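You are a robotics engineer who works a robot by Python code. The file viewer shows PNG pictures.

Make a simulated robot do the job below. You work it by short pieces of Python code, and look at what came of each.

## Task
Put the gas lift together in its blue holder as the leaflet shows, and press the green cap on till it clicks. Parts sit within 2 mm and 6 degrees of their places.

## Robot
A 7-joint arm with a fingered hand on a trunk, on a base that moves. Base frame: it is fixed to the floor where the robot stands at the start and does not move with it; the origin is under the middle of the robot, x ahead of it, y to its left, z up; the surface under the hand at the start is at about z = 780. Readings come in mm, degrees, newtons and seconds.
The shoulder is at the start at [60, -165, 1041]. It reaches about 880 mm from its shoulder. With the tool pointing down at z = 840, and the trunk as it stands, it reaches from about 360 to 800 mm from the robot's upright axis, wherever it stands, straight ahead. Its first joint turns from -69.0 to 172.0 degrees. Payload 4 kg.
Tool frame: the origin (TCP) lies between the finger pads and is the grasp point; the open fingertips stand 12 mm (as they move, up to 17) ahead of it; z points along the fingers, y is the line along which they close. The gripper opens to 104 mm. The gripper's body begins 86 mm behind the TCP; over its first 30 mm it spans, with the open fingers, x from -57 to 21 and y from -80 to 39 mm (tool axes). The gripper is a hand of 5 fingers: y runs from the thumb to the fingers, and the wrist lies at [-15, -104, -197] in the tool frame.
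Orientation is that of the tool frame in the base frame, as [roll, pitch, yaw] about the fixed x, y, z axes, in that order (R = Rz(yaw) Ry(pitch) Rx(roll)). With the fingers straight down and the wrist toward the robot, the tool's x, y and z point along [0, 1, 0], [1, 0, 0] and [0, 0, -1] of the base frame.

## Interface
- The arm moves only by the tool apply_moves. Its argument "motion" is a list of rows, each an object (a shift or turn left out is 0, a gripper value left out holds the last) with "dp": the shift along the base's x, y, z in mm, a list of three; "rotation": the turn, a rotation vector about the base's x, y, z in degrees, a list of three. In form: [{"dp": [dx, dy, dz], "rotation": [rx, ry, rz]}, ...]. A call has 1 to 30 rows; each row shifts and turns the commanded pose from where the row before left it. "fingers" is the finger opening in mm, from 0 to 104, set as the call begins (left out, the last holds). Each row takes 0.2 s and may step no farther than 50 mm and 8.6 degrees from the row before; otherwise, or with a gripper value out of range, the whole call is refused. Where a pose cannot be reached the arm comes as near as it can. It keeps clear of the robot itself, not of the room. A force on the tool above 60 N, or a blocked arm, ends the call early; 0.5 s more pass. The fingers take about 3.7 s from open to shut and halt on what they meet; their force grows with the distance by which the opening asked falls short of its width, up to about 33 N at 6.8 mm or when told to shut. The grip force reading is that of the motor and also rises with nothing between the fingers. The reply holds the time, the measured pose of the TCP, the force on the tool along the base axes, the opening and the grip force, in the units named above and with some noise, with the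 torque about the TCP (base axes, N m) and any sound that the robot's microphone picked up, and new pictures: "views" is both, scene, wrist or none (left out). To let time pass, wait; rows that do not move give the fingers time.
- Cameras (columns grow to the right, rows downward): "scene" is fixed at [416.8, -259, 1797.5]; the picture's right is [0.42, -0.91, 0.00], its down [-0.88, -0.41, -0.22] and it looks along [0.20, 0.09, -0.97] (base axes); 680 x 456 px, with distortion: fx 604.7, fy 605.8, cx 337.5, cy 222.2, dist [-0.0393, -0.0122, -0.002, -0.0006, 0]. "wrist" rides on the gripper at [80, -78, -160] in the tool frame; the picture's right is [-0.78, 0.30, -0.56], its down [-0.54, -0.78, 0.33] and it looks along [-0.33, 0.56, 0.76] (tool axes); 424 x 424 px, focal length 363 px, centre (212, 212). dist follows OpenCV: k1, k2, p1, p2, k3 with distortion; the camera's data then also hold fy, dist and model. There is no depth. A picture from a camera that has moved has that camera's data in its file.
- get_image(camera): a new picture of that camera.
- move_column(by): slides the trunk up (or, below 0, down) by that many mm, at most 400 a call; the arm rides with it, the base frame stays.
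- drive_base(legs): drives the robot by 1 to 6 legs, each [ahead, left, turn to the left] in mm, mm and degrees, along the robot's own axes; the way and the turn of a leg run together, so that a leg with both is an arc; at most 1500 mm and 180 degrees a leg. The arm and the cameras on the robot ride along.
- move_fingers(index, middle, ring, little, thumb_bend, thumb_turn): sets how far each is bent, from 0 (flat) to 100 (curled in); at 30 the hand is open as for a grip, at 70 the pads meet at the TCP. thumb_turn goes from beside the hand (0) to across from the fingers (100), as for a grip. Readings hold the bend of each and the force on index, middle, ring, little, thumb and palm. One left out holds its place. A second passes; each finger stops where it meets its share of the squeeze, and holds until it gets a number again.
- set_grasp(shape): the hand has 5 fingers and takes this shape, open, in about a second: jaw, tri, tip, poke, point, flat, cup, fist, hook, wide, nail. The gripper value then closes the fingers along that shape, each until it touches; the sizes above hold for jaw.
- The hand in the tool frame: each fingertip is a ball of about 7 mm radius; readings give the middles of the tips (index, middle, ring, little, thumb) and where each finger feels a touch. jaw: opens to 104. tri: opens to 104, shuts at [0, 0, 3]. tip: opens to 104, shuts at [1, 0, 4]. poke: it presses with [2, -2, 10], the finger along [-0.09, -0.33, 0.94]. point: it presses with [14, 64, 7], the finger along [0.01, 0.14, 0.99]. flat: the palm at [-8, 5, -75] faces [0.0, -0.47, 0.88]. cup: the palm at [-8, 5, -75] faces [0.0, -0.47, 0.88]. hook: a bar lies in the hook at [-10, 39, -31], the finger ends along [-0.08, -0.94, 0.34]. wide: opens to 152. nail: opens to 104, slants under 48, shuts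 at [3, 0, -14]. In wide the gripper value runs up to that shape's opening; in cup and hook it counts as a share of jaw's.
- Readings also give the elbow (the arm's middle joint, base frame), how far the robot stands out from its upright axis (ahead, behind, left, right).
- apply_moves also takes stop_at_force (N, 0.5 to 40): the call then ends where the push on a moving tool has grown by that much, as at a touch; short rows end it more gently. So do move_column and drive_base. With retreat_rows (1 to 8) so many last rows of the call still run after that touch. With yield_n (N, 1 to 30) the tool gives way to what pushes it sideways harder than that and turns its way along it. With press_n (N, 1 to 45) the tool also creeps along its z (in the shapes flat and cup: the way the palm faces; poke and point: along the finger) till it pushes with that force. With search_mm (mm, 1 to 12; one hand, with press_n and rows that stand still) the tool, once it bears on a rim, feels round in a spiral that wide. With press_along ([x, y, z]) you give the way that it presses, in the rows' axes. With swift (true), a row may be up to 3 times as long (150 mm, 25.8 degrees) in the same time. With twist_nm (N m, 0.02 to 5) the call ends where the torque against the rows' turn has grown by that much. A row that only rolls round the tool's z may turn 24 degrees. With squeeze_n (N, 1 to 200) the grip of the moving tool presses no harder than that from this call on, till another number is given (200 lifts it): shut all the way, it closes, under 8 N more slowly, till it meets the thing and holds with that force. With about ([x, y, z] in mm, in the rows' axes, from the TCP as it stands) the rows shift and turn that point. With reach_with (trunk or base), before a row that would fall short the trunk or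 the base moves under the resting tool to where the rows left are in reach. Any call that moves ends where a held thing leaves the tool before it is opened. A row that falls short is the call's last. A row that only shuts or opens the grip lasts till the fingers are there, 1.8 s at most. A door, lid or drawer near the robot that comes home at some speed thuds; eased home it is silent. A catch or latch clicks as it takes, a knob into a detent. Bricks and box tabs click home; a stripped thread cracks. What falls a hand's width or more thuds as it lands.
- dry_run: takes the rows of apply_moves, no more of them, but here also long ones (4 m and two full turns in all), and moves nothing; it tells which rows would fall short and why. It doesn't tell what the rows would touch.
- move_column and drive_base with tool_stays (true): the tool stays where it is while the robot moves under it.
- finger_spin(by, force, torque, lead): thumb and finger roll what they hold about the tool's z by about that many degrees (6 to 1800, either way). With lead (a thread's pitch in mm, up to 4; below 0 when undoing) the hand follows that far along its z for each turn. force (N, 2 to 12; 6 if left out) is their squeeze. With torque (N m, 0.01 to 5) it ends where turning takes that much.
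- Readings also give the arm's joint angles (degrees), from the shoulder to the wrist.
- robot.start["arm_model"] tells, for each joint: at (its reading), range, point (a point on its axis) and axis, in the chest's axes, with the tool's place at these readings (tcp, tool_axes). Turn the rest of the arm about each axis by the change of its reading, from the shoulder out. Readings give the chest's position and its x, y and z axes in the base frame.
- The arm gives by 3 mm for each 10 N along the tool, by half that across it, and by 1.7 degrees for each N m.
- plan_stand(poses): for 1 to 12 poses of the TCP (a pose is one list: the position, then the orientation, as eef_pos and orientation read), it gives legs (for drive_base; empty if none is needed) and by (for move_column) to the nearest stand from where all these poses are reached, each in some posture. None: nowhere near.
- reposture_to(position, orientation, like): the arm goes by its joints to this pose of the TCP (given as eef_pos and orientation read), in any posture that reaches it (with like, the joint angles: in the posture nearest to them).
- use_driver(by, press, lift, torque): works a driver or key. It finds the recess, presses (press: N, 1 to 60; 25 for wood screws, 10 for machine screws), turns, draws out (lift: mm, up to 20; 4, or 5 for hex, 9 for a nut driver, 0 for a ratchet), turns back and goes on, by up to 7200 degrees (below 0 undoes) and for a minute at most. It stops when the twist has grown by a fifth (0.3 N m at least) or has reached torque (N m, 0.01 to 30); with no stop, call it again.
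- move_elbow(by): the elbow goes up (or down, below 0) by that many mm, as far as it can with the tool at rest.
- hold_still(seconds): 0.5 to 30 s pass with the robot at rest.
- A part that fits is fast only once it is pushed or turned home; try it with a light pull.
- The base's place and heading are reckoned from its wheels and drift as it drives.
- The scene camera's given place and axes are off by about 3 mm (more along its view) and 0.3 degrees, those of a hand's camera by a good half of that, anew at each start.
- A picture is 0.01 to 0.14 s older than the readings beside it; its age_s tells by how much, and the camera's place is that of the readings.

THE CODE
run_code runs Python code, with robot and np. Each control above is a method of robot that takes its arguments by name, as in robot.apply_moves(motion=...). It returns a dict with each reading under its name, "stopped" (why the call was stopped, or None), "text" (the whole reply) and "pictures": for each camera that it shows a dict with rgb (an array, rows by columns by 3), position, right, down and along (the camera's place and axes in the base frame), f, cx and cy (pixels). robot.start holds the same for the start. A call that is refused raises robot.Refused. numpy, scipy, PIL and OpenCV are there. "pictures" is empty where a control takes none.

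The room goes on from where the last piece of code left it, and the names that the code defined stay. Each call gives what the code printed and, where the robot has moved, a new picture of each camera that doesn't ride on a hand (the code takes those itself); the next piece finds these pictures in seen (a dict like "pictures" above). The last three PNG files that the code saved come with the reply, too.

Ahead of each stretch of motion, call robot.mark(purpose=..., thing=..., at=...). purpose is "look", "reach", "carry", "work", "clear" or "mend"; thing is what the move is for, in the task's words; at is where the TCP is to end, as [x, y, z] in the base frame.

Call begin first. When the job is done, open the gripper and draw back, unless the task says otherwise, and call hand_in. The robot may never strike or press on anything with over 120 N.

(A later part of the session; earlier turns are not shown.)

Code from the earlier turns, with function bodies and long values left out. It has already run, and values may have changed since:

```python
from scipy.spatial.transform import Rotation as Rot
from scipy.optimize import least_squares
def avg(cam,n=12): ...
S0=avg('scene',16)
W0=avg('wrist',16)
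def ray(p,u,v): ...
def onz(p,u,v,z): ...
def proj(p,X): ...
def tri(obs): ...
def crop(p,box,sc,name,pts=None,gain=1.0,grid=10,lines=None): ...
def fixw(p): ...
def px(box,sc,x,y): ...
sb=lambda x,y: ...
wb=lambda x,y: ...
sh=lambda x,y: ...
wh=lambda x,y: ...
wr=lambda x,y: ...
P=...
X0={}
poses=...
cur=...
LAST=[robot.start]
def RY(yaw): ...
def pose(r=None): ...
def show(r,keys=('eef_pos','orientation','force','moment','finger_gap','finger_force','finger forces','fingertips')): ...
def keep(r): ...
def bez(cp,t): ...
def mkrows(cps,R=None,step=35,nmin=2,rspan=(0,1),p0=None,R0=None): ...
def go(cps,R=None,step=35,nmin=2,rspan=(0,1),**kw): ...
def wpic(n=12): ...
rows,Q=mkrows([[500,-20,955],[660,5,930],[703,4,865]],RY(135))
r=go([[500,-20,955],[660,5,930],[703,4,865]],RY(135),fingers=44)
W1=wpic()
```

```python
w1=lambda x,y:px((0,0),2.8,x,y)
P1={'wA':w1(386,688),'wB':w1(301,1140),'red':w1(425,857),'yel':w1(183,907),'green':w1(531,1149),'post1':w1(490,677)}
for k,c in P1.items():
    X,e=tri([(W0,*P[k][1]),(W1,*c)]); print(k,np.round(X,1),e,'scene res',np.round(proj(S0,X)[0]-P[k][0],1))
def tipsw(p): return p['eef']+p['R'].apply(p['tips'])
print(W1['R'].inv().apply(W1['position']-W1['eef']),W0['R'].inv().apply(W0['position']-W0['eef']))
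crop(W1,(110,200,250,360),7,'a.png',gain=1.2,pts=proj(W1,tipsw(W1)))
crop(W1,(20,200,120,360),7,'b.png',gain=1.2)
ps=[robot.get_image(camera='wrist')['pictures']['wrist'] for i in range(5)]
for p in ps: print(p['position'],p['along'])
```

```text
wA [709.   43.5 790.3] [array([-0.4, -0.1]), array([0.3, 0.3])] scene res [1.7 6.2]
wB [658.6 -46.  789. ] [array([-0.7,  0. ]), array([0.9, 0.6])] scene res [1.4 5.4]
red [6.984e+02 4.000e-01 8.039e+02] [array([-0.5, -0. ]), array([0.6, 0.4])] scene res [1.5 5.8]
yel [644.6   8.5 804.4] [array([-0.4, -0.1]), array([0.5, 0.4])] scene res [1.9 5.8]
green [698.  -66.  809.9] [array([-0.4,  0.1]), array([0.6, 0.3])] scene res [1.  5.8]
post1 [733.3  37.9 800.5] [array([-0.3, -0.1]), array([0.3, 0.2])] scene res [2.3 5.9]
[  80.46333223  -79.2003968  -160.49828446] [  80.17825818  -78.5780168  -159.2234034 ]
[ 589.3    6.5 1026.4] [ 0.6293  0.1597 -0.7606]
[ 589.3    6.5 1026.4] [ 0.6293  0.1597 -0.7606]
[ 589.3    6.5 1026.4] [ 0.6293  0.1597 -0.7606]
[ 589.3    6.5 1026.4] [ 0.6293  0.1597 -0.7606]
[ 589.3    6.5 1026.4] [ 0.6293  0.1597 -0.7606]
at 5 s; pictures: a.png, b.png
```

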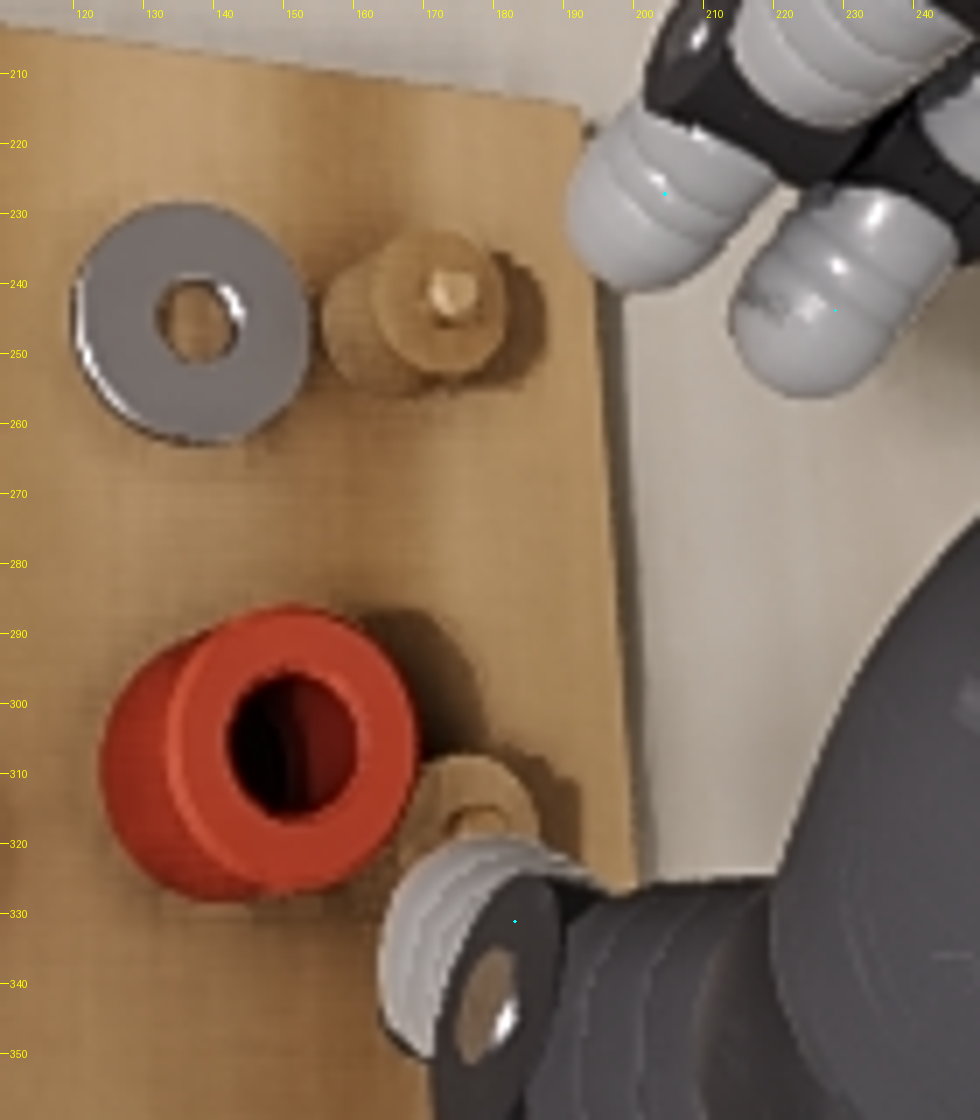

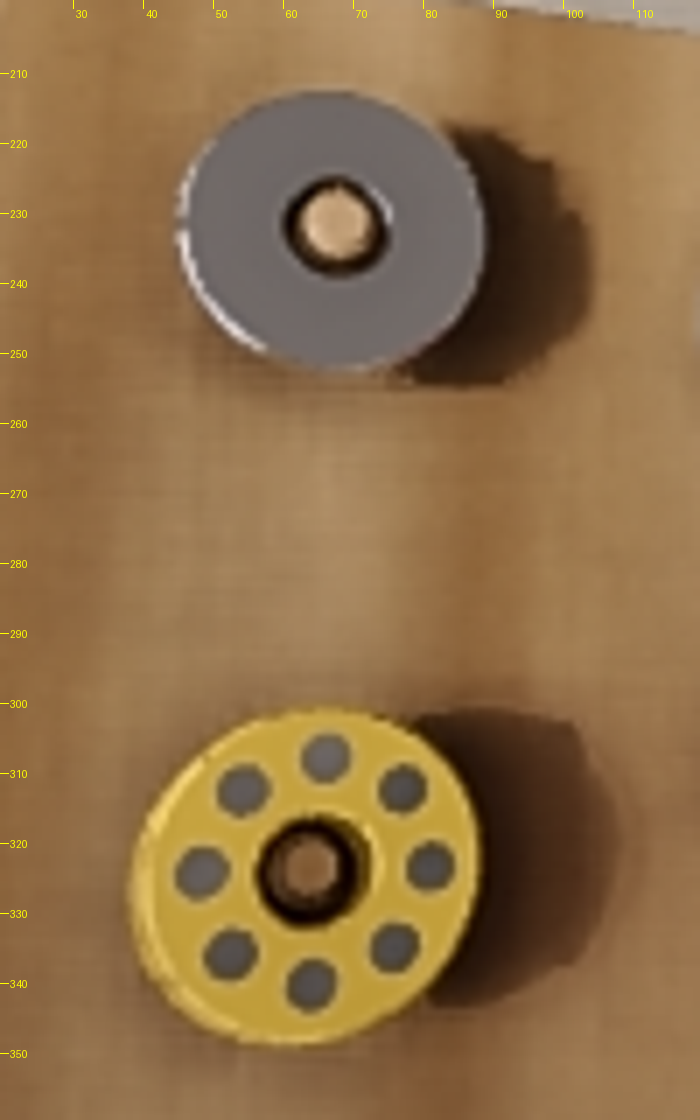

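```python
def camR(p):
    return Rot.from_matrix(np.stack([p['right'],p['down'],p['along']],1))
ALLW=[W0,W1]
def wpic(n=12):
    p=fixw(avg('wrist',n)); p['eef'],p['R']=pose(); p['tips']=np.array(LAST[0]['fingertips']); p['read']={k:v for k,v in LAST[0].items() if k!='pictures'}; ALLW.append(p); return p
def mount():
    T=np.array([p['R'].inv().apply(p['position']-p['eef']) for p in ALLW])
    Rm=Rot.concatenate([p['R'].inv()*camR(p) for p in ALLW])
    return T,Rm
r=go([[698.4,0.4,822]],RY(135),step=20); show(r)
W2=wpic()
T,Rm=mount(); print(T); print((Rm*Rm.mean().inv()).as_rotvec(degrees=True))
crop(W2,(0,0,424,424),2.8,'a.png',gain=1.2,grid=20)
crop(W2,(130,200,270,360),7,'b.png',gain=1.2,pts=proj(W2,tipsw(W2)))
```

```text
stopped: None
eef_pos: [699.2, 0.4, 822.4]
orientation: [179.9, 0.0, 135.1]
force: [0.5, -0.2, -0.5]
moment: [-0.02, 0.05, 0.01]
finger_gap: 43.2
finger_force: 0.2
bend: [53.0, 53.0, 95.0, 96.0, 53.0, 100.0]
finger forces: [0.0, 0.0, 0.0, 0.1, 0.1, 0.0]
fingertips: [[9.0, 28.6, 3.5], [-10.0, 28.9, 4.4], [-24.7, -6.6, -56.1], [-36.0, -7.9, -62.1], [0.0, -29.7, 3.1]]
joints allow a turn about the tool's z of: [120.0, -40.0]
[[  80.17825818  -78.5780168  -159.2234034 ]
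 [  80.46333223  -79.2003968  -160.49828446]
 [  79.05146637  -78.92085568 -159.7379861 ]]
[[ 0.0331425  -0.04878378 -0.09311156]
 [-0.00575174  0.00448334 -0.00305754]
 [-0.02739076  0.04430044  0.0961691 ]]
at 6 s; pictures: scene, a.png, b.png
```

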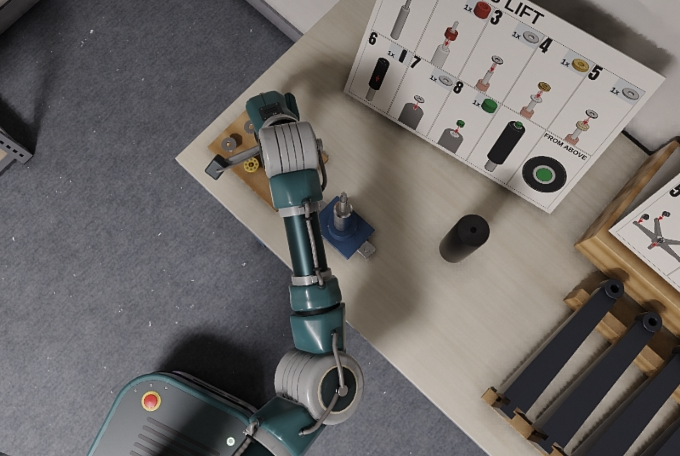

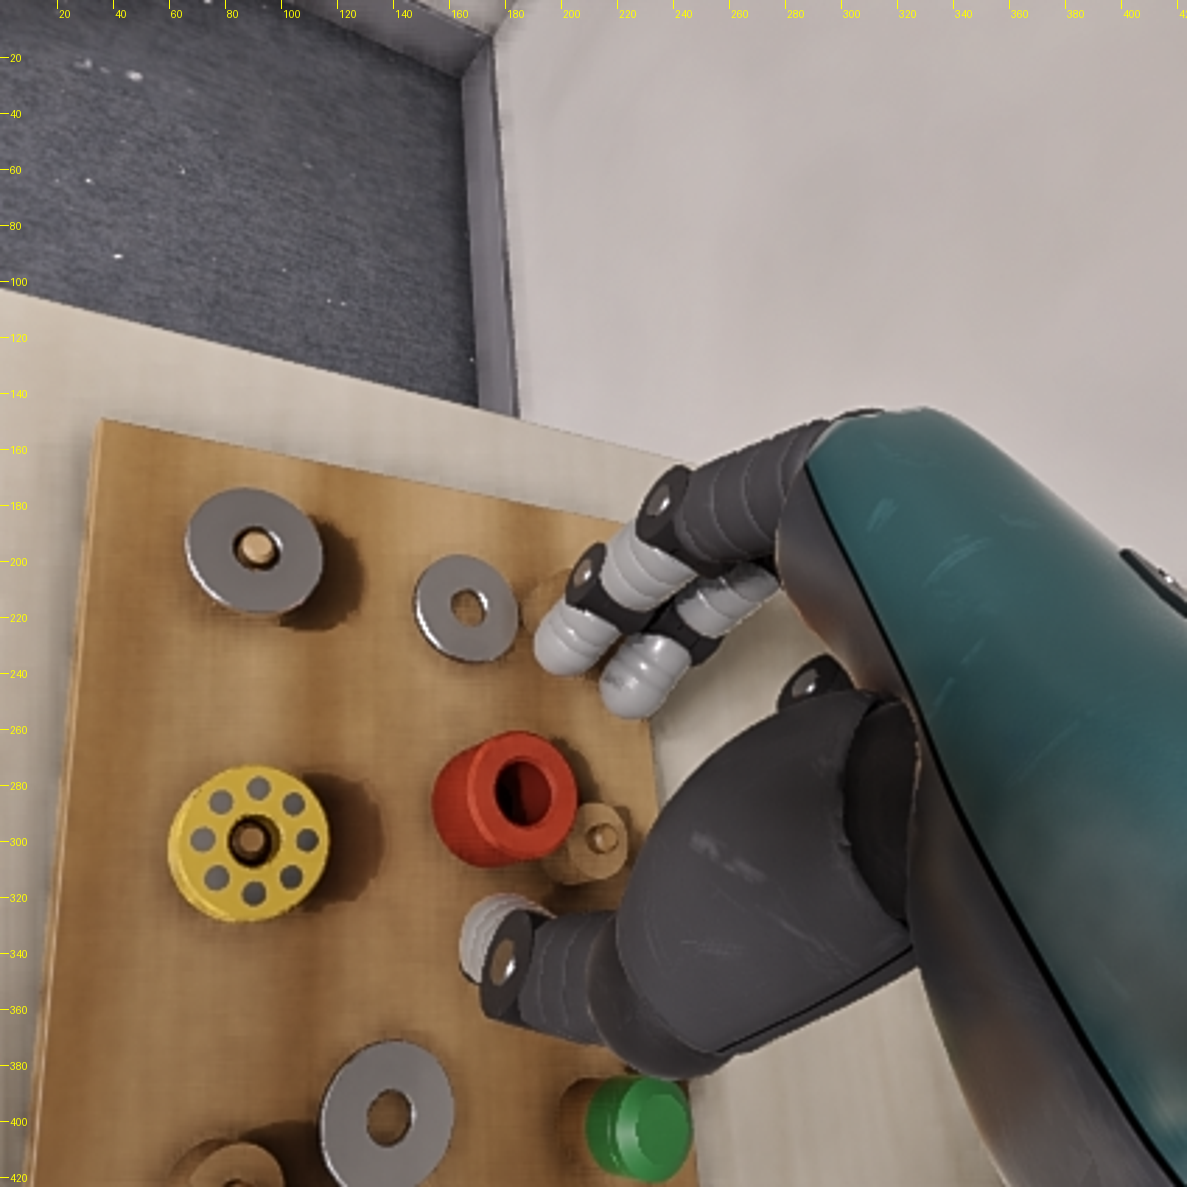

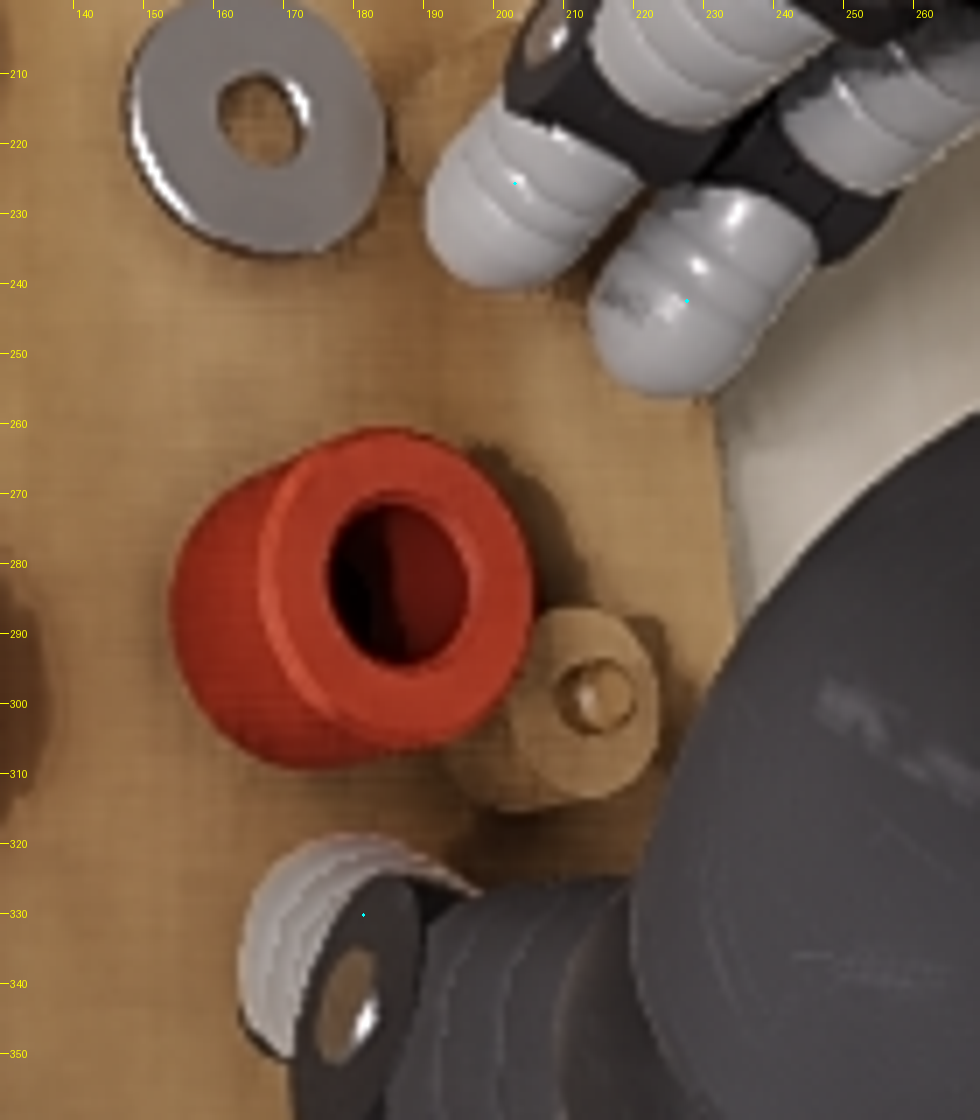

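```python
from scipy.ndimage import map_coordinates, gaussian_filter
from scipy.spatial import ConvexHull
def basis(n):
    n=np.array(n,float);n/=np.linalg.norm(n);a=np.cross([0,1,0],n);a/=np.linalg.norm(a);return a,np.cross(n,a),n
def circ(c,r,n=(0,0,1),N=72):
    a,b,n=basis(n);t=np.linspace(0,2*np.pi,N,endpoint=False);return np.array(c)+r*(np.outer(np.cos(t),a)+np.outer(np.sin(t),b))
ANG=np.linspace(0,2*np.pi,60,endpoint=False); DIRS=np.stack([np.cos(ANG),np.sin(ANG)],1)
def support(uv):
    d=uv@DIRS.T; i=d.argmax(0); return uv[i]
def sil(p,c,r,h,n=(0,0,1)):
    n=np.array(n,float)/np.linalg.norm(n)
    X=circ(c,r,n,240)
    if h>0: X=np.r_[X,X-h*n]
    return support(proj(p,X))
def edges(p,uv,nrm,hw=2.5,feat=None):
    im=p['rgb'] if feat is None else feat(p['rgb'])
    if im.ndim==2: im=im[...,None]
    s=np.arange(-hw-0.6,hw+0.61,0.1)
    Q=uv[:,None,:]+s[None,:,None]*nrm[:,None,:]
    V=np.stack([map_coordinates(im[...,k],[Q[...,1],Q[...,0]],order=3,mode='nearest') for k in range(im.shape[2])],-1)
    G=np.linalg.norm(V[:,12:]-V[:,:-12],axis=-1); ss=s[6:-6]
    i=G.argmax(1); ok=(i>0)&(i<len(ss)-1)&(uv.min(1)>3)&(uv[:,0]<im.shape[1]-4)&(uv[:,1]<im.shape[0]-4)
    return uv+ss[i][:,None]*nrm, G.max(1), ok
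def chroma(im): 
    s=im.sum(-1,keepdims=True)+30; return 255*im/s
def blob(p,u,v,rad,f):
    for it in range(4):
        yy,xx=np.mgrid[0:p['rgb'].shape[0],0:p['rgb'].shape[1]]
        m=(xx-u)**2+(yy-v)**2<rad**2; F=f(p['rgb'][m]); lo,hi=np.percentile(F,[20,95]); w=np.clip((F-lo)/(hi-lo)-0.25,0,0.5)
        u,v=(w*xx[m]).sum()/w.sum(),(w*yy[m]).sum()/w.sum()
    return u,v
w2=w1
dots2=[w2(*q) for q in [(258,789),(293,804),(307,839),(290,877),(253,893),(216,878),(203,839),(221,801)]]
OBS={}
for i,q in enumerate(dots2):
    X=onz(W2,*q,804.4)
    OBS['d%d'%i]=[(p,*blob(p,*proj(p,X)[0],rad,lambda c:c[:,2]-c[:,0])) for p,rad in ((W0,3.3),(W1,5.3),(W2,6))]
    print(tri(OBS['d%d'%i]))
def fitcyl(views,c,r,h,feat=None,hw=2.5,free='xyzr',masks=None,verbose=True):
    x=np.r_[c,r,h].astype(float); idx=[i for i,k in enumerate('xyzrh') if k in free]
    for it in range(3):
        E=[edges(p,sil(p,x[:3],x[3],x[4]),DIRS,hw if it==0 else 1.5,feat) for p in views]
        if masks: E=[(e,g,ok&m(e)) for (e,g,ok),m in zip(E,masks)]
        def res(y):
            z=x.copy();z[idx]=y
            return np.concatenate([((sil(p,z[:3],z[3],z[4])-e)*DIRS).sum(1)[ok] for p,(e,g,ok) in zip(views,E)])
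        s=least_squares(res,x[idx],loss='cauchy',f_scale=0.3,diff_step=None,x_scale=1.0); x[idx]=s.x
    if verbose: print(np.round(x,2),'med res',np.round(np.median(abs(s.fun)),2),len(s.fun))
    return x,E
V=[W0,W1,W2]
print('red');x,E=fitcyl(V,[698.4,.4,804],12.5,16,chroma,free='xyzrh')
print('redhole');fitcyl(V,[698.4,.4,804],6.5,0)
print('wA');fitcyl(V,[709,43.5,790.3],12.5,2.5,chroma)
print('wB');fitcyl(V,[658.6,-46,790],12.5,2.5,chroma)
c=onz(W2,*w2(256,548),801);print('wC');fitcyl(V[1:],c,12.5,2.5,chroma)
print('yel');fitcyl(V,[644.6,8.5,804.4],12.5,5,chroma,free='xyzrh')
print('green');fitcyl(V,[698,-66,810],8.5,10,chroma,free='xyzrh');
```

```text
(array([647.94613627,  16.53540379, 804.46884878]), [array([-0.2, -0.2]), array([1.3, 0.1]), array([-1.3,  0.2])])
(array([652.89708041,  12.06263888, 804.81327451]), [array([-0.3, -0.2]), array([1.3, 0.2]), array([-1.2,  0.2])])
(array([653.37930211,   5.37358002, 804.57618733]), [array([-0.3, -0.2]), array([1.3, 0.2]), array([-1.3,  0.2])])
(array([6.48963218e+02, 3.42218189e-01, 8.04439247e+02]), [array([-0.3, -0.2]), array([1.2, 0.2]), array([-1.2,  0.2])])
(array([ 6.42259935e+02, -7.37121718e-02,  8.04474106e+02]), [array([-0.3, -0.1]), array([1.3, 0.2]), array([-1.2,  0.2])])
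(array([637.29264763,   4.37931063, 804.2625091 ]), [array([-0.3, -0.1]), array([1.3, 0.1]), array([-1.3,  0.2])])
(array([636.84754721,  11.10103883, 804.28417874]), [array([-0.3, -0.2]), array([1.3, 0.1]), array([-1.3,  0.2])])
(array([641.30071561,  16.16353506, 804.33731125]), [array([-0.2, -0.2]), array([1.3, 0.1]), array([-1.4,  0.2])])
red
[7.0032e+02 5.0000e-02 8.0219e+02 1.2930e+01 1.5330e+01] med res 0.2 156
redhole
[7.0026e+02 5.0000e-02 8.0250e+02 6.6500e+00 0.0000e+00] med res 0.19 145
wA
[711.31  43.67 788.73  11.99   2.5 ] med res 0.29 144
wB
[659.74 -46.61 788.88  12.62   2.5 ] med res 0.29 122
wC
[661.04  59.83 804.42  12.15   2.5 ] med res 0.2 84
yel
[646.16   8.3  802.42  13.17   4.83] med res 0.42 161
green
[699.6  -67.11 809.15   8.47  10.7 ] med res 0.2 129
at 6 s; pictures: none, as the robot has not moved
```

```python
print(W2['position'],W2['along'])
for i in range(4):
    p=fixw(robot.get_image(camera='wrist')['pictures']['wrist']); p['rgb']=p['rgb'].astype(float)
    print(p['position'],p['along'],p['age_s'],np.round(np.mean([blob(p,o[2][1],o[2][2],6,lambda c:c[:,2]-c[:,0]) for o in OBS.values()],0),2))
    if i<3:
        r=keep(robot.hold_still(seconds=0.5)); print('   ',r['time'],r['eef_pos'],r['orientation'],r['joint angles'],r['chest position'],r['robot x, y, heading'])
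```

```text
[5.873e+02 1.000e-01 9.820e+02] [ 0.6304  0.1583 -0.7601]
[5.873e+02 1.000e-01 9.820e+02] [ 0.6304  0.1583 -0.7601] 0.038 [ 90.9  299.75]
    6.6 [698.2, -1.0, 821.7] [179.9, -0.1, 135.1] [69.0, 17.2, -52.0, 65.2, 62.9, -70.8, -9.2] [3.2, -1.5, 1042.1] [2.1, -0.1, -0.0]
[ 5.862e+02 -6.000e-01  9.822e+02] [ 0.6288  0.1566 -0.7617] 0.05 [ 92.32 300.47]
    7.1 [698.3, -1.0, 821.7] [179.9, -0.1, 135.1] [69.0, 17.2, -52.0, 65.2, 62.9, -70.9, -9.2] [3.2, -1.5, 1042.1] [2.1, -0.1, -0.0]
[ 5.863e+02 -7.000e-01  9.822e+02] [ 0.6287  0.1566 -0.7617] 0.029 [ 92.29 300.4 ]
    7.6 [698.3, -0.9, 821.7] [179.9, -0.1, 135.1] [69.0, 17.2, -52.0, 65.2, 62.9, -70.9, -9.2] [3.2, -1.5, 1042.1] [2.1, -0.1, -0.0]
[ 5.863e+02 -6.000e-01  9.822e+02] [ 0.6287  0.1566 -0.7617] 0.041 [ 92.29 300.52]
at 8 s; pictures: scene
```

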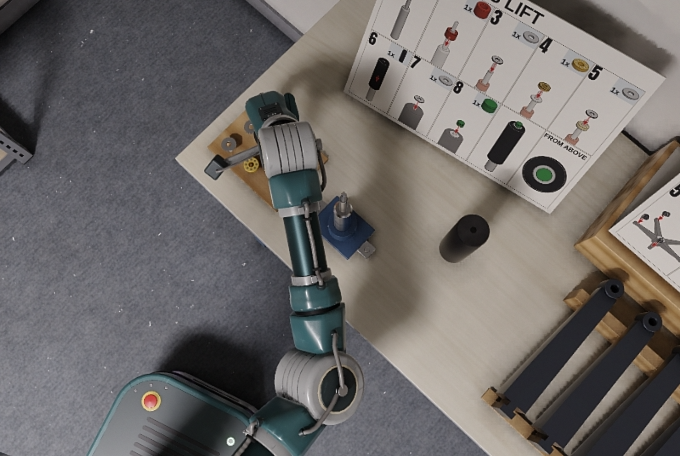

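```python
ALLW.clear()
W2=wpic()
T,Rm=mount(); print(T)
for i,q in enumerate(dots2):
    o=OBS['d%d'%i]; o[2]=(W2,*blob(W2,o[2][1]+1.4,o[2][2]+.7,6,lambda c:c[:,2]-c[:,0]))
    if i%3==0: print(tri(o), tri([o[0],o[2]]))
V=[W0,W2]
print('red');x,E=fitcyl(V,[698.4,.4,804],12.5,16,chroma,free='xyzrh')
print('redhole');fitcyl(V,[698.4,.4,804],6.5,0)
print('wA');fitcyl(V,[709,43.5,790.3],12.5,2.5,chroma)
print('wB');fitcyl(V,[658.6,-46,790],12.5,2.5,chroma)
c=onz(W2,*w2(260,550),801);print('wC');fitcyl([W1,W2],c,12.5,2.5,chroma)
print('yel');fitcyl(V,[644.6,8.5,804.4],12.5,5,chroma,free='xyzrh')
print('green');fitcyl(V,[698,-66,810],8.5,10,chroma,free='xyzrh');
def sph(p,c,r):
    d=c-p['position']; return proj(p,circ(c,r,d,40))
crop(W2,(150,200,260,360),7,'b.png',gain=1.2,pts=np.concatenate([sph(W2,c,7) for c in tipsw(W2)[[0,1,4]]]))
```

```text
[[  79.82582734  -78.56511141 -160.49828833]]
(array([647.20954256,  15.87928677, 805.42737856]), [array([0.2, 0.1]), array([0.7, 1.5]), array([-1., -2.])]) (array([646.68351946,  15.21980725, 806.56049646]), [array([0.7, 0.2]), array([-0.9, -0.8])])
(array([ 6.48156700e+02, -2.47717874e-01,  8.05573125e+02]), [array([0.1, 0. ]), array([0.7, 1.6]), array([-0.9, -2. ])]) (array([647.5389931 ,  -0.86447725, 806.84219029]), [array([0.6, 0. ]), array([-0.9, -0.6])])
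(array([636.1613331 ,  10.48066336, 805.27725236]), [array([0.1, 0.1]), array([0.7, 1.5]), array([-1., -2.])]) (array([635.78567212,   9.88017193, 806.22375806]), [array([0.7, 0.1]), array([-0.9, -0.8])])
red
[696.4   -1.55 808.14  12.49  16.47] med res 0.27 116
redhole
[695.89  -1.42 807.75   6.49   0.  ] med res 0.25 118
wA
[706.31  40.91 795.03  11.56   2.5 ] med res 0.32 100
wB
[657.46 -47.12 792.47  12.35   2.5 ] med res 0.2 104
wC
[665.68  63.09 790.36  12.87   2.5 ] med res 0.34 84
yel
[643.67   7.05 806.72  12.66   6.4 ] med res 0.29 102
green
[696.36 -67.19 812.68   8.28  10.68] med res 0.11 113
at 8 s; pictures: b.png
```

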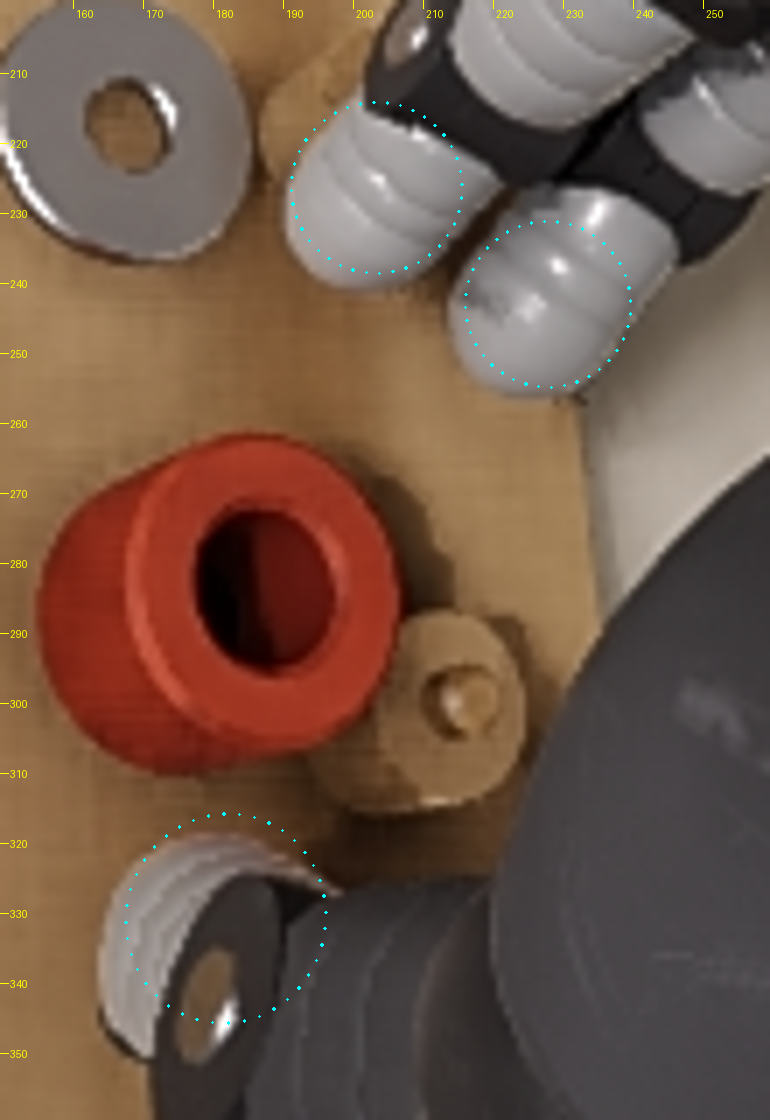

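```python
robot.mark(purpose='reach',thing='red buffer',at=[699,0,802])
r=go([[699,0.2,802]],None,step=10,stop_at_force=3); show(r)
Z={'dp':[0,0,0]}
if r['stopped'] is None:
    r=keep(robot.apply_moves(motion=[Z],fingers=0,squeeze_n=8)); show(r)
r=keep(robot.hold_still(seconds=0.5)); show(r)
W3=wpic()
crop(W3,(130,200,270,360),7,'b.png',gain=1.2,pts=np.concatenate([sph(W3,c,7) for c in tipsw(W3)[[0,1,4]]]))
```

```text
stopped: None
eef_pos: [699.2, 0.6, 803.9]
orientation: [180.0, -0.1, 135.1]
force: [1.1, 0.5, 0.6]
moment: [-0.01, 0.0, -0.01]
finger_gap: 43.2
finger_force: 0.2
bend: [53.0, 53.0, 95.0, 96.0, 53.0, 100.0]
finger forces: [0.3, 0.0, 0.0, 0.0, 0.1, 0.1]
fingertips: [[9.0, 28.6, 3.5], [-10.0, 28.9, 4.4], [-24.7, -6.6, -56.1], [-36.0, -7.9, -62.1], [0.0, -29.7, 3.1]]
touch: [[12.3, 32.1, 12.1], -, -, -, -]
joints allow a turn about the tool's z of: [120.0, -40.0]
stopped: None
eef_pos: [698.9, 0.6, 802.2]
orientation: [180.0, -0.1, 135.1]
force: [-0.3, 0.4, 0.1]
mean force: [-0.04, 0.11, 0.13]
moment: [0.02, 0.0, 0.0]
finger_gap: 17.4
finger_force: 7.7
bend: [66.0, 63.0, 98.0, 99.0, 62.0, 100.0]
finger forces: [3.8, 3.7, 0.0, 0.0, 7.5, 0.1]
fingertips: [[8.7, 11.6, 3.6], [-9.0, 16.5, 4.5], [-25.1, -7.1, -59.6], [-36.1, -7.0, -66.0], [-0.4, -18.2, 3.9]]
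touch: [[6.2, 8.8, 4.5], [-7.6, 11.4, 4.9], -, -, [-1.5, -13.3, 3.5]]
joints allow a turn about the tool's z of: [120.0, -40.0]
stopped: None
eef_pos: [699.0, 0.6, 802.3]
orientation: [179.9, -0.1, 135.1]
force: [-0.8, 0.2, -0.8]
mean force: [-0.96, 0.03, -0.02]
moment: [-0.01, 0.0, -0.01]
finger_gap: 17.0
finger_force: 7.7
bend: [66.0, 63.0, 100.0, 100.0, 62.0, 100.0]
finger forces: [3.6, 3.8, 0.0, 0.0, 7.4, 0.0]
fingertips: [[8.7, 11.6, 3.6], [-9.0, 16.5, 4.5], [-25.0, -5.7, -63.8], [-35.8, -6.9, -69.1], [-0.4, -18.2, 3.9]]
touch: [[6.0, 7.9, 3.8], [-7.6, 11.1, 3.6], -, -, [-1.2, -12.8, 2.5]]
at 11 s; pictures: scene, b.png
```

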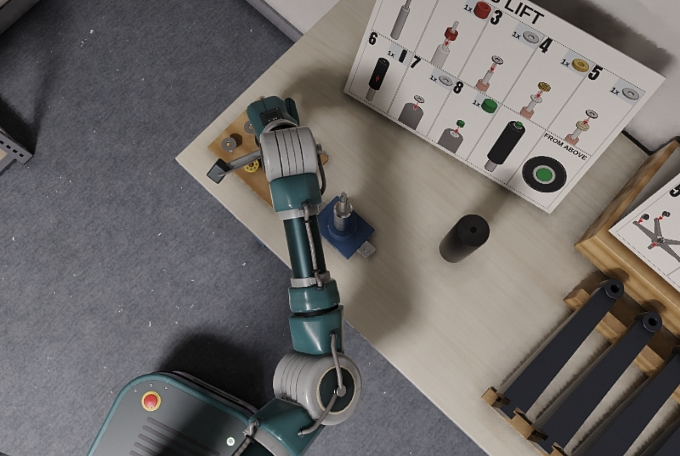

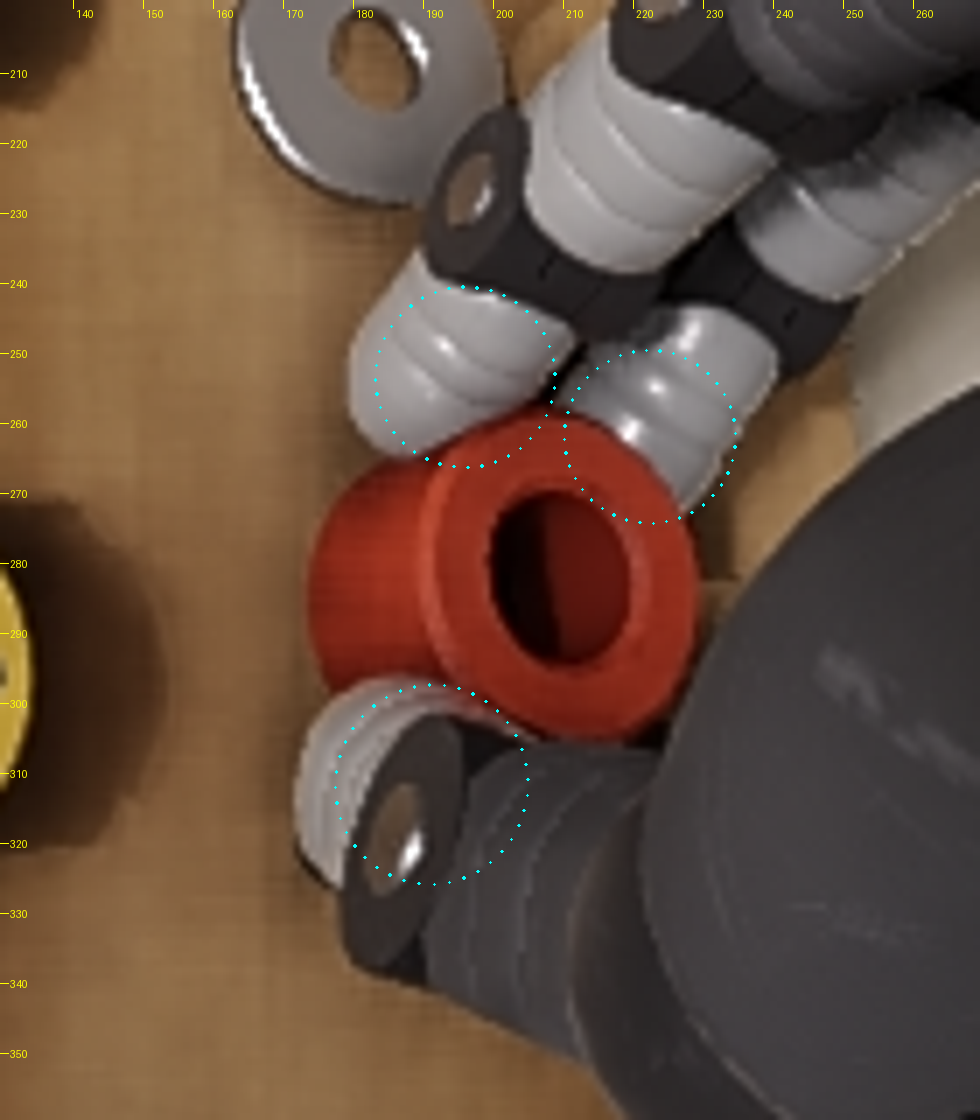

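```python
for k in ['rodtip','shoulder','bolt1','bolt2','hc1','hc2','hc3','bc1','bc2']:
    a,b=P[k]; X,e=tri([(S0,a[0]+0.8,a[1]+5.6),(W0,*b)]); print(k,np.round(X,1),e)
a,b=P['rodtip']; tip0,_=tri([(S0,a[0]+0.8,a[1]+5.6),(W0,*b)])
def virt(p,pos):
    q=dict(p); q['position']=p['position']-p['eef']+np.array(pos); q['eef']=np.array(pos,float); return q
for pos in ([660,-120,1030],[655,-150,1035],[650,-165,1035],[665,-150,1030],[615,-175,1030],[615,-175,1015]):
    print(pos,np.round(proj(virt(W3,pos),[tip0,tip0-[0,0,22],tip0-[0,0,80]])).tolist())
crop(W3,(0,0,424,424),2,'a.png',gain=1.2,grid=20)
```

```text
rodtip [ 616.  -176.1  991.7] [array([0.2, 0.3]), array([-0.2, -0.7])]
shoulder [ 615.  -176.6  972.1] [array([0.3, 0.6]), array([-0.4, -1.2])]
bolt1 [ 630.7 -122.3  789.1] [array([-0.2, -0.3]), array([0.2, 0.6])]
bolt2 [ 597.1 -229.8  786.7] [array([-0.1, -0.5]), array([0.1, 0.9])]
hc1 [ 660.4 -144.9  785.7] [array([-0.1, -0.1]), array([0.1, 0.3])]
hc2 [ 634.4 -228.8  783.9] [array([-0.1, -0.5]), array([0.1, 0.7])]
hc3 [ 568.5 -207.3  785.6] [array([-0.1, -0.7]), array([0.1, 1.2])]
bc1 [590.9 -63.5 788.8] [array([-0.,  0.]), array([0., 0.])]
bc2 [ 713.2 -103.1  788.4] [array([0. , 0.1]), array([-0.1, -0.1])]
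[660, -120, 1030] [[136.0, 423.0], [120.0, 419.0], [89.0, 410.0]]
[655, -150, 1035] [[123.0, 361.0], [109.0, 362.0], [81.0, 363.0]]
[650, -165, 1035] [[123.0, 330.0], [110.0, 333.0], [82.0, 340.0]]
[665, -150, 1030] [[109.0, 369.0], [96.0, 369.0], [69.0, 370.0]]
[615, -175, 1030] [[173.0, 292.0], [158.0, 297.0], [125.0, 309.0]]
[615, -175, 1015] [[186.0, 287.0], [168.0, 294.0], [132.0, 306.0]]
at 11 s; pictures: a.png
```

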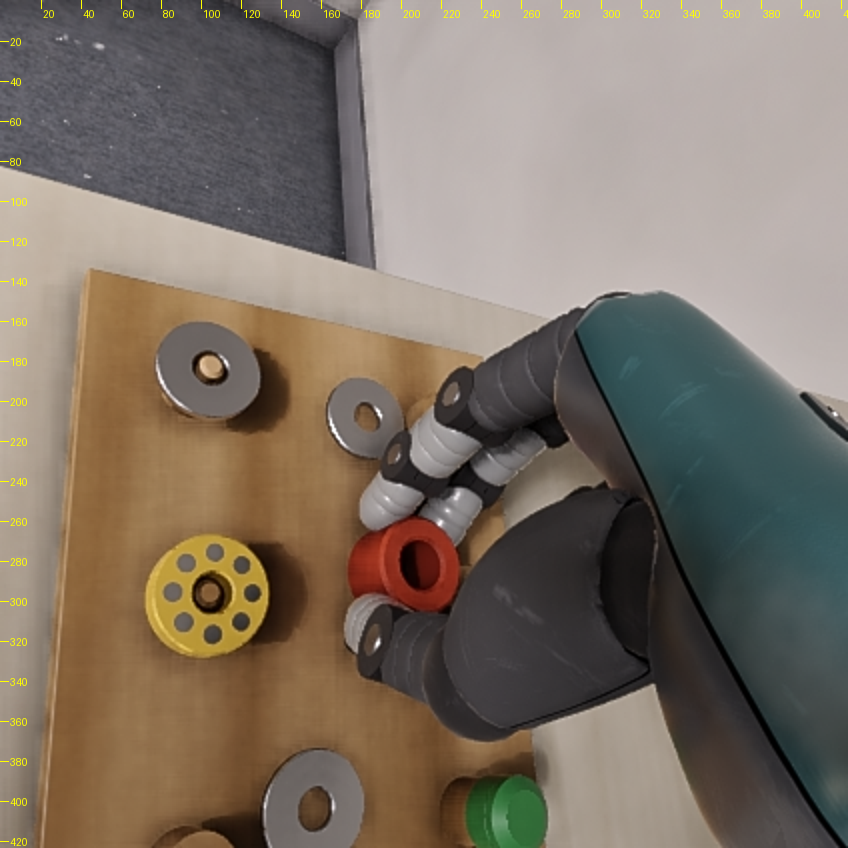

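```python
print(LAST[0]['elbow'])
robot.mark(purpose='carry',thing='red buffer',at=[613,-174,1022])
r=go([[699,0.6,950],[690,-20,1022],[642,-122,1022]],None,step=40); show(r); print(r['elbow'],r['joint angles'])
def settle(t=0.6):
    return keep(robot.hold_still(seconds=t))
r=settle(); show(r)
W4=wpic()
crop(W4,(0,0,424,424),2.5,'a.png',gain=1.2,grid=20)
crop(W4,(60,324,200,424),8,'b.png',gain=1.2,pts=proj(W4,tip0))
```

```text
[368.4, -248.8, 923.8]
stopped: None
eef_pos: [640.6, -123.3, 1021.2]
orientation: [179.9, -0.1, 135.1]
force: [0.8, -0.3, -1.0]
moment: [0.0, 0.0, 0.02]
finger_gap: 16.8
finger_force: 7.6
bend: [66.0, 63.0, 100.0, 100.0, 62.0, 100.0]
finger forces: [3.7, 4.3, 0.0, 0.1, 7.2, 0.0]
fingertips: [[8.7, 11.6, 3.6], [-9.0, 16.5, 4.5], [-25.1, -4.4, -66.3], [-36.9, -6.3, -70.7], [-0.4, -18.2, 3.9]]
touch: [[5.8, 8.1, 3.8], [-8.0, 11.8, 3.9], -, -, [-0.9, -13.1, 3.7]]
joints allow a turn about the tool's z of: [150.0, -60.0]
[357.1, -328.4, 1016.8] [83.0, 31.0, -42.0, 75.6, 75.3, -93.7, -8.3]
stopped: None
eef_pos: [640.7, -123.2, 1021.1]
orientation: [180.0, -0.1, 135.1]
force: [-0.1, -1.0, 0.5]
mean force: [-0.13, 0.08, -0.1]
moment: [-0.02, 0.01, -0.01]
finger_gap: 16.8
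finger_force: 8.2
bend: [66.0, 63.0, 100.0, 100.0, 62.0, 100.0]
finger forces: [3.5, 4.4, 0.0, 0.0, 7.2, 0.1]
fingertips: [[8.7, 11.6, 3.6], [-9.0, 16.5, 4.5], [-25.1, -4.4, -66.3], [-36.9, -6.3, -70.7], [-0.4, -18.2, 3.9]]
touch: [[5.9, 7.8, 4.4], [-7.5, 12.5, 4.2], -, -, [-0.5, -13.1, 3.2]]
at 14 s; pictures: scene, a.png, b.png
```

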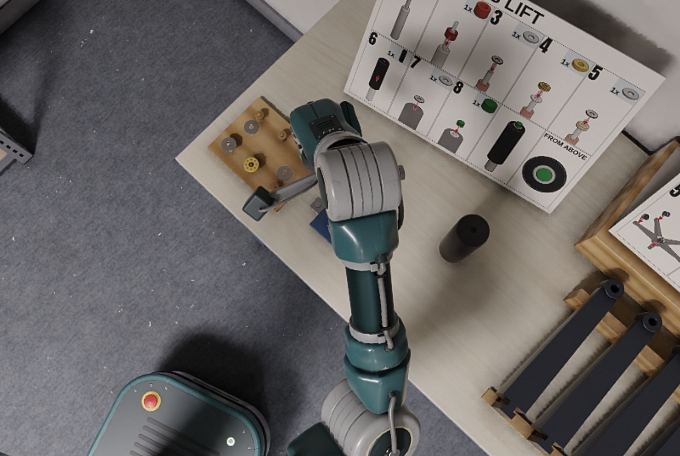

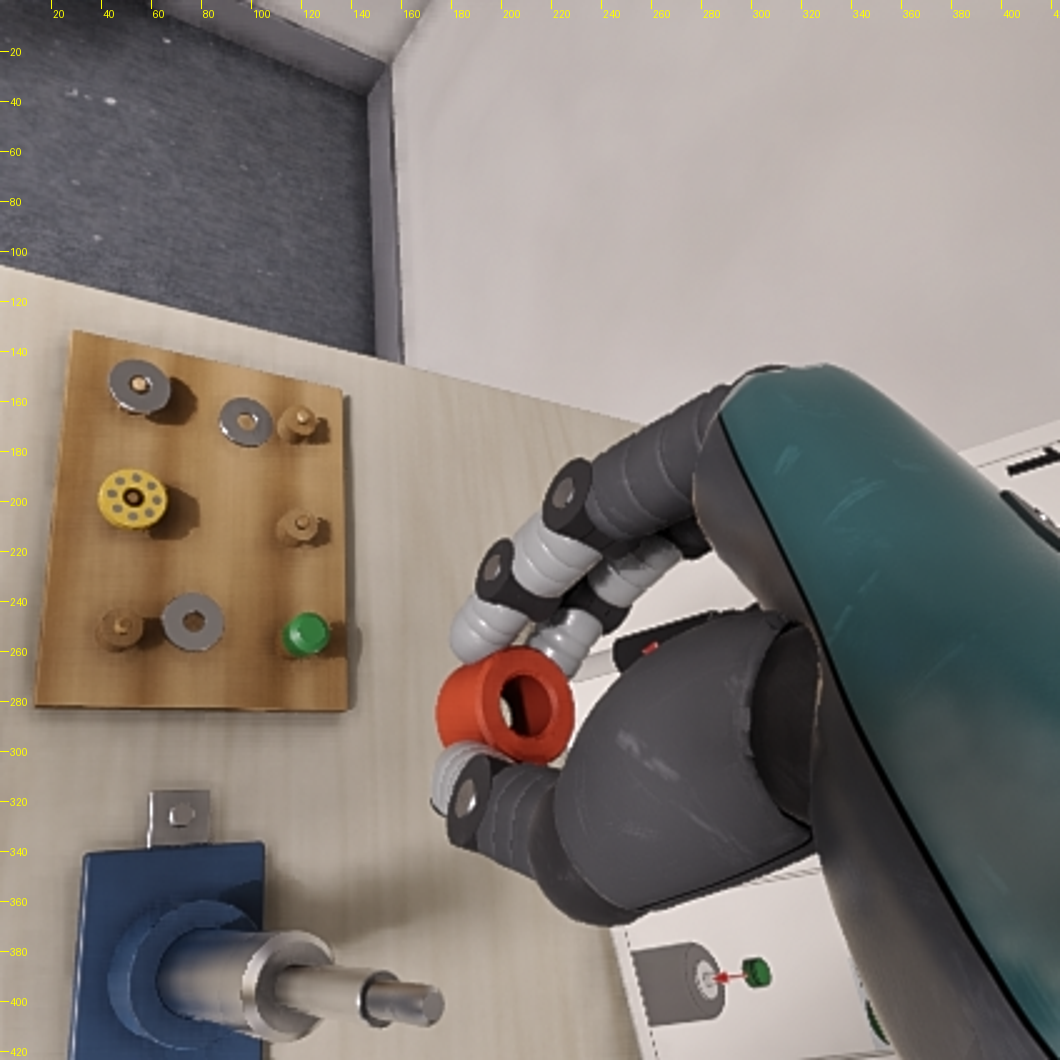

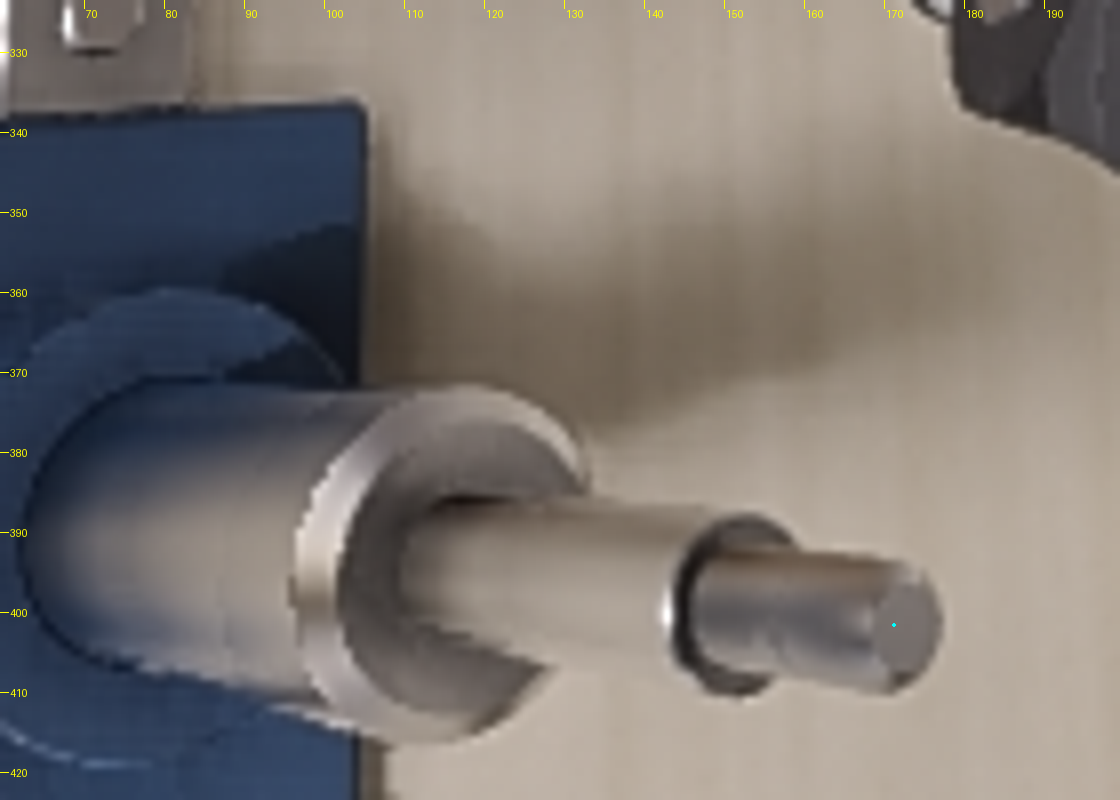

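```python
r=go([[613,-173,1019]],None,step=25)
r=settle(0.8); show(r)
W5=wpic()
crop(W5,(0,0,424,424),2.5,'a.png',gain=1.2,grid=20)
crop(W5,(90,245,240,345),8,'b.png',gain=1.2,pts=proj(W5,tip0))
```

```text
stopped: None
eef_pos: [614.2, -172.1, 1019.0]
orientation: [179.9, -0.1, 135.1]
force: [0.4, -0.3, 1.0]
mean force: [0.1, -0.06, -0.14]
moment: [0.02, 0.02, -0.02]
finger_gap: 16.8
finger_force: 8.1
bend: [66.0, 63.0, 100.0, 100.0, 62.0, 100.0]
finger forces: [3.7, 4.4, 0.0, 0.0, 7.1, 0.0]
fingertips: [[8.7, 11.6, 3.6], [-9.0, 16.5, 4.5], [-25.1, -4.4, -66.3], [-36.9, -6.3, -70.7], [-0.4, -18.2, 3.9]]
touch: [[5.8, 7.7, 3.4], [-8.0, 11.4, 3.9], -, -, [-0.7, -13.2, 3.8]]
at 16 s; pictures: scene, a.png, b.png
```

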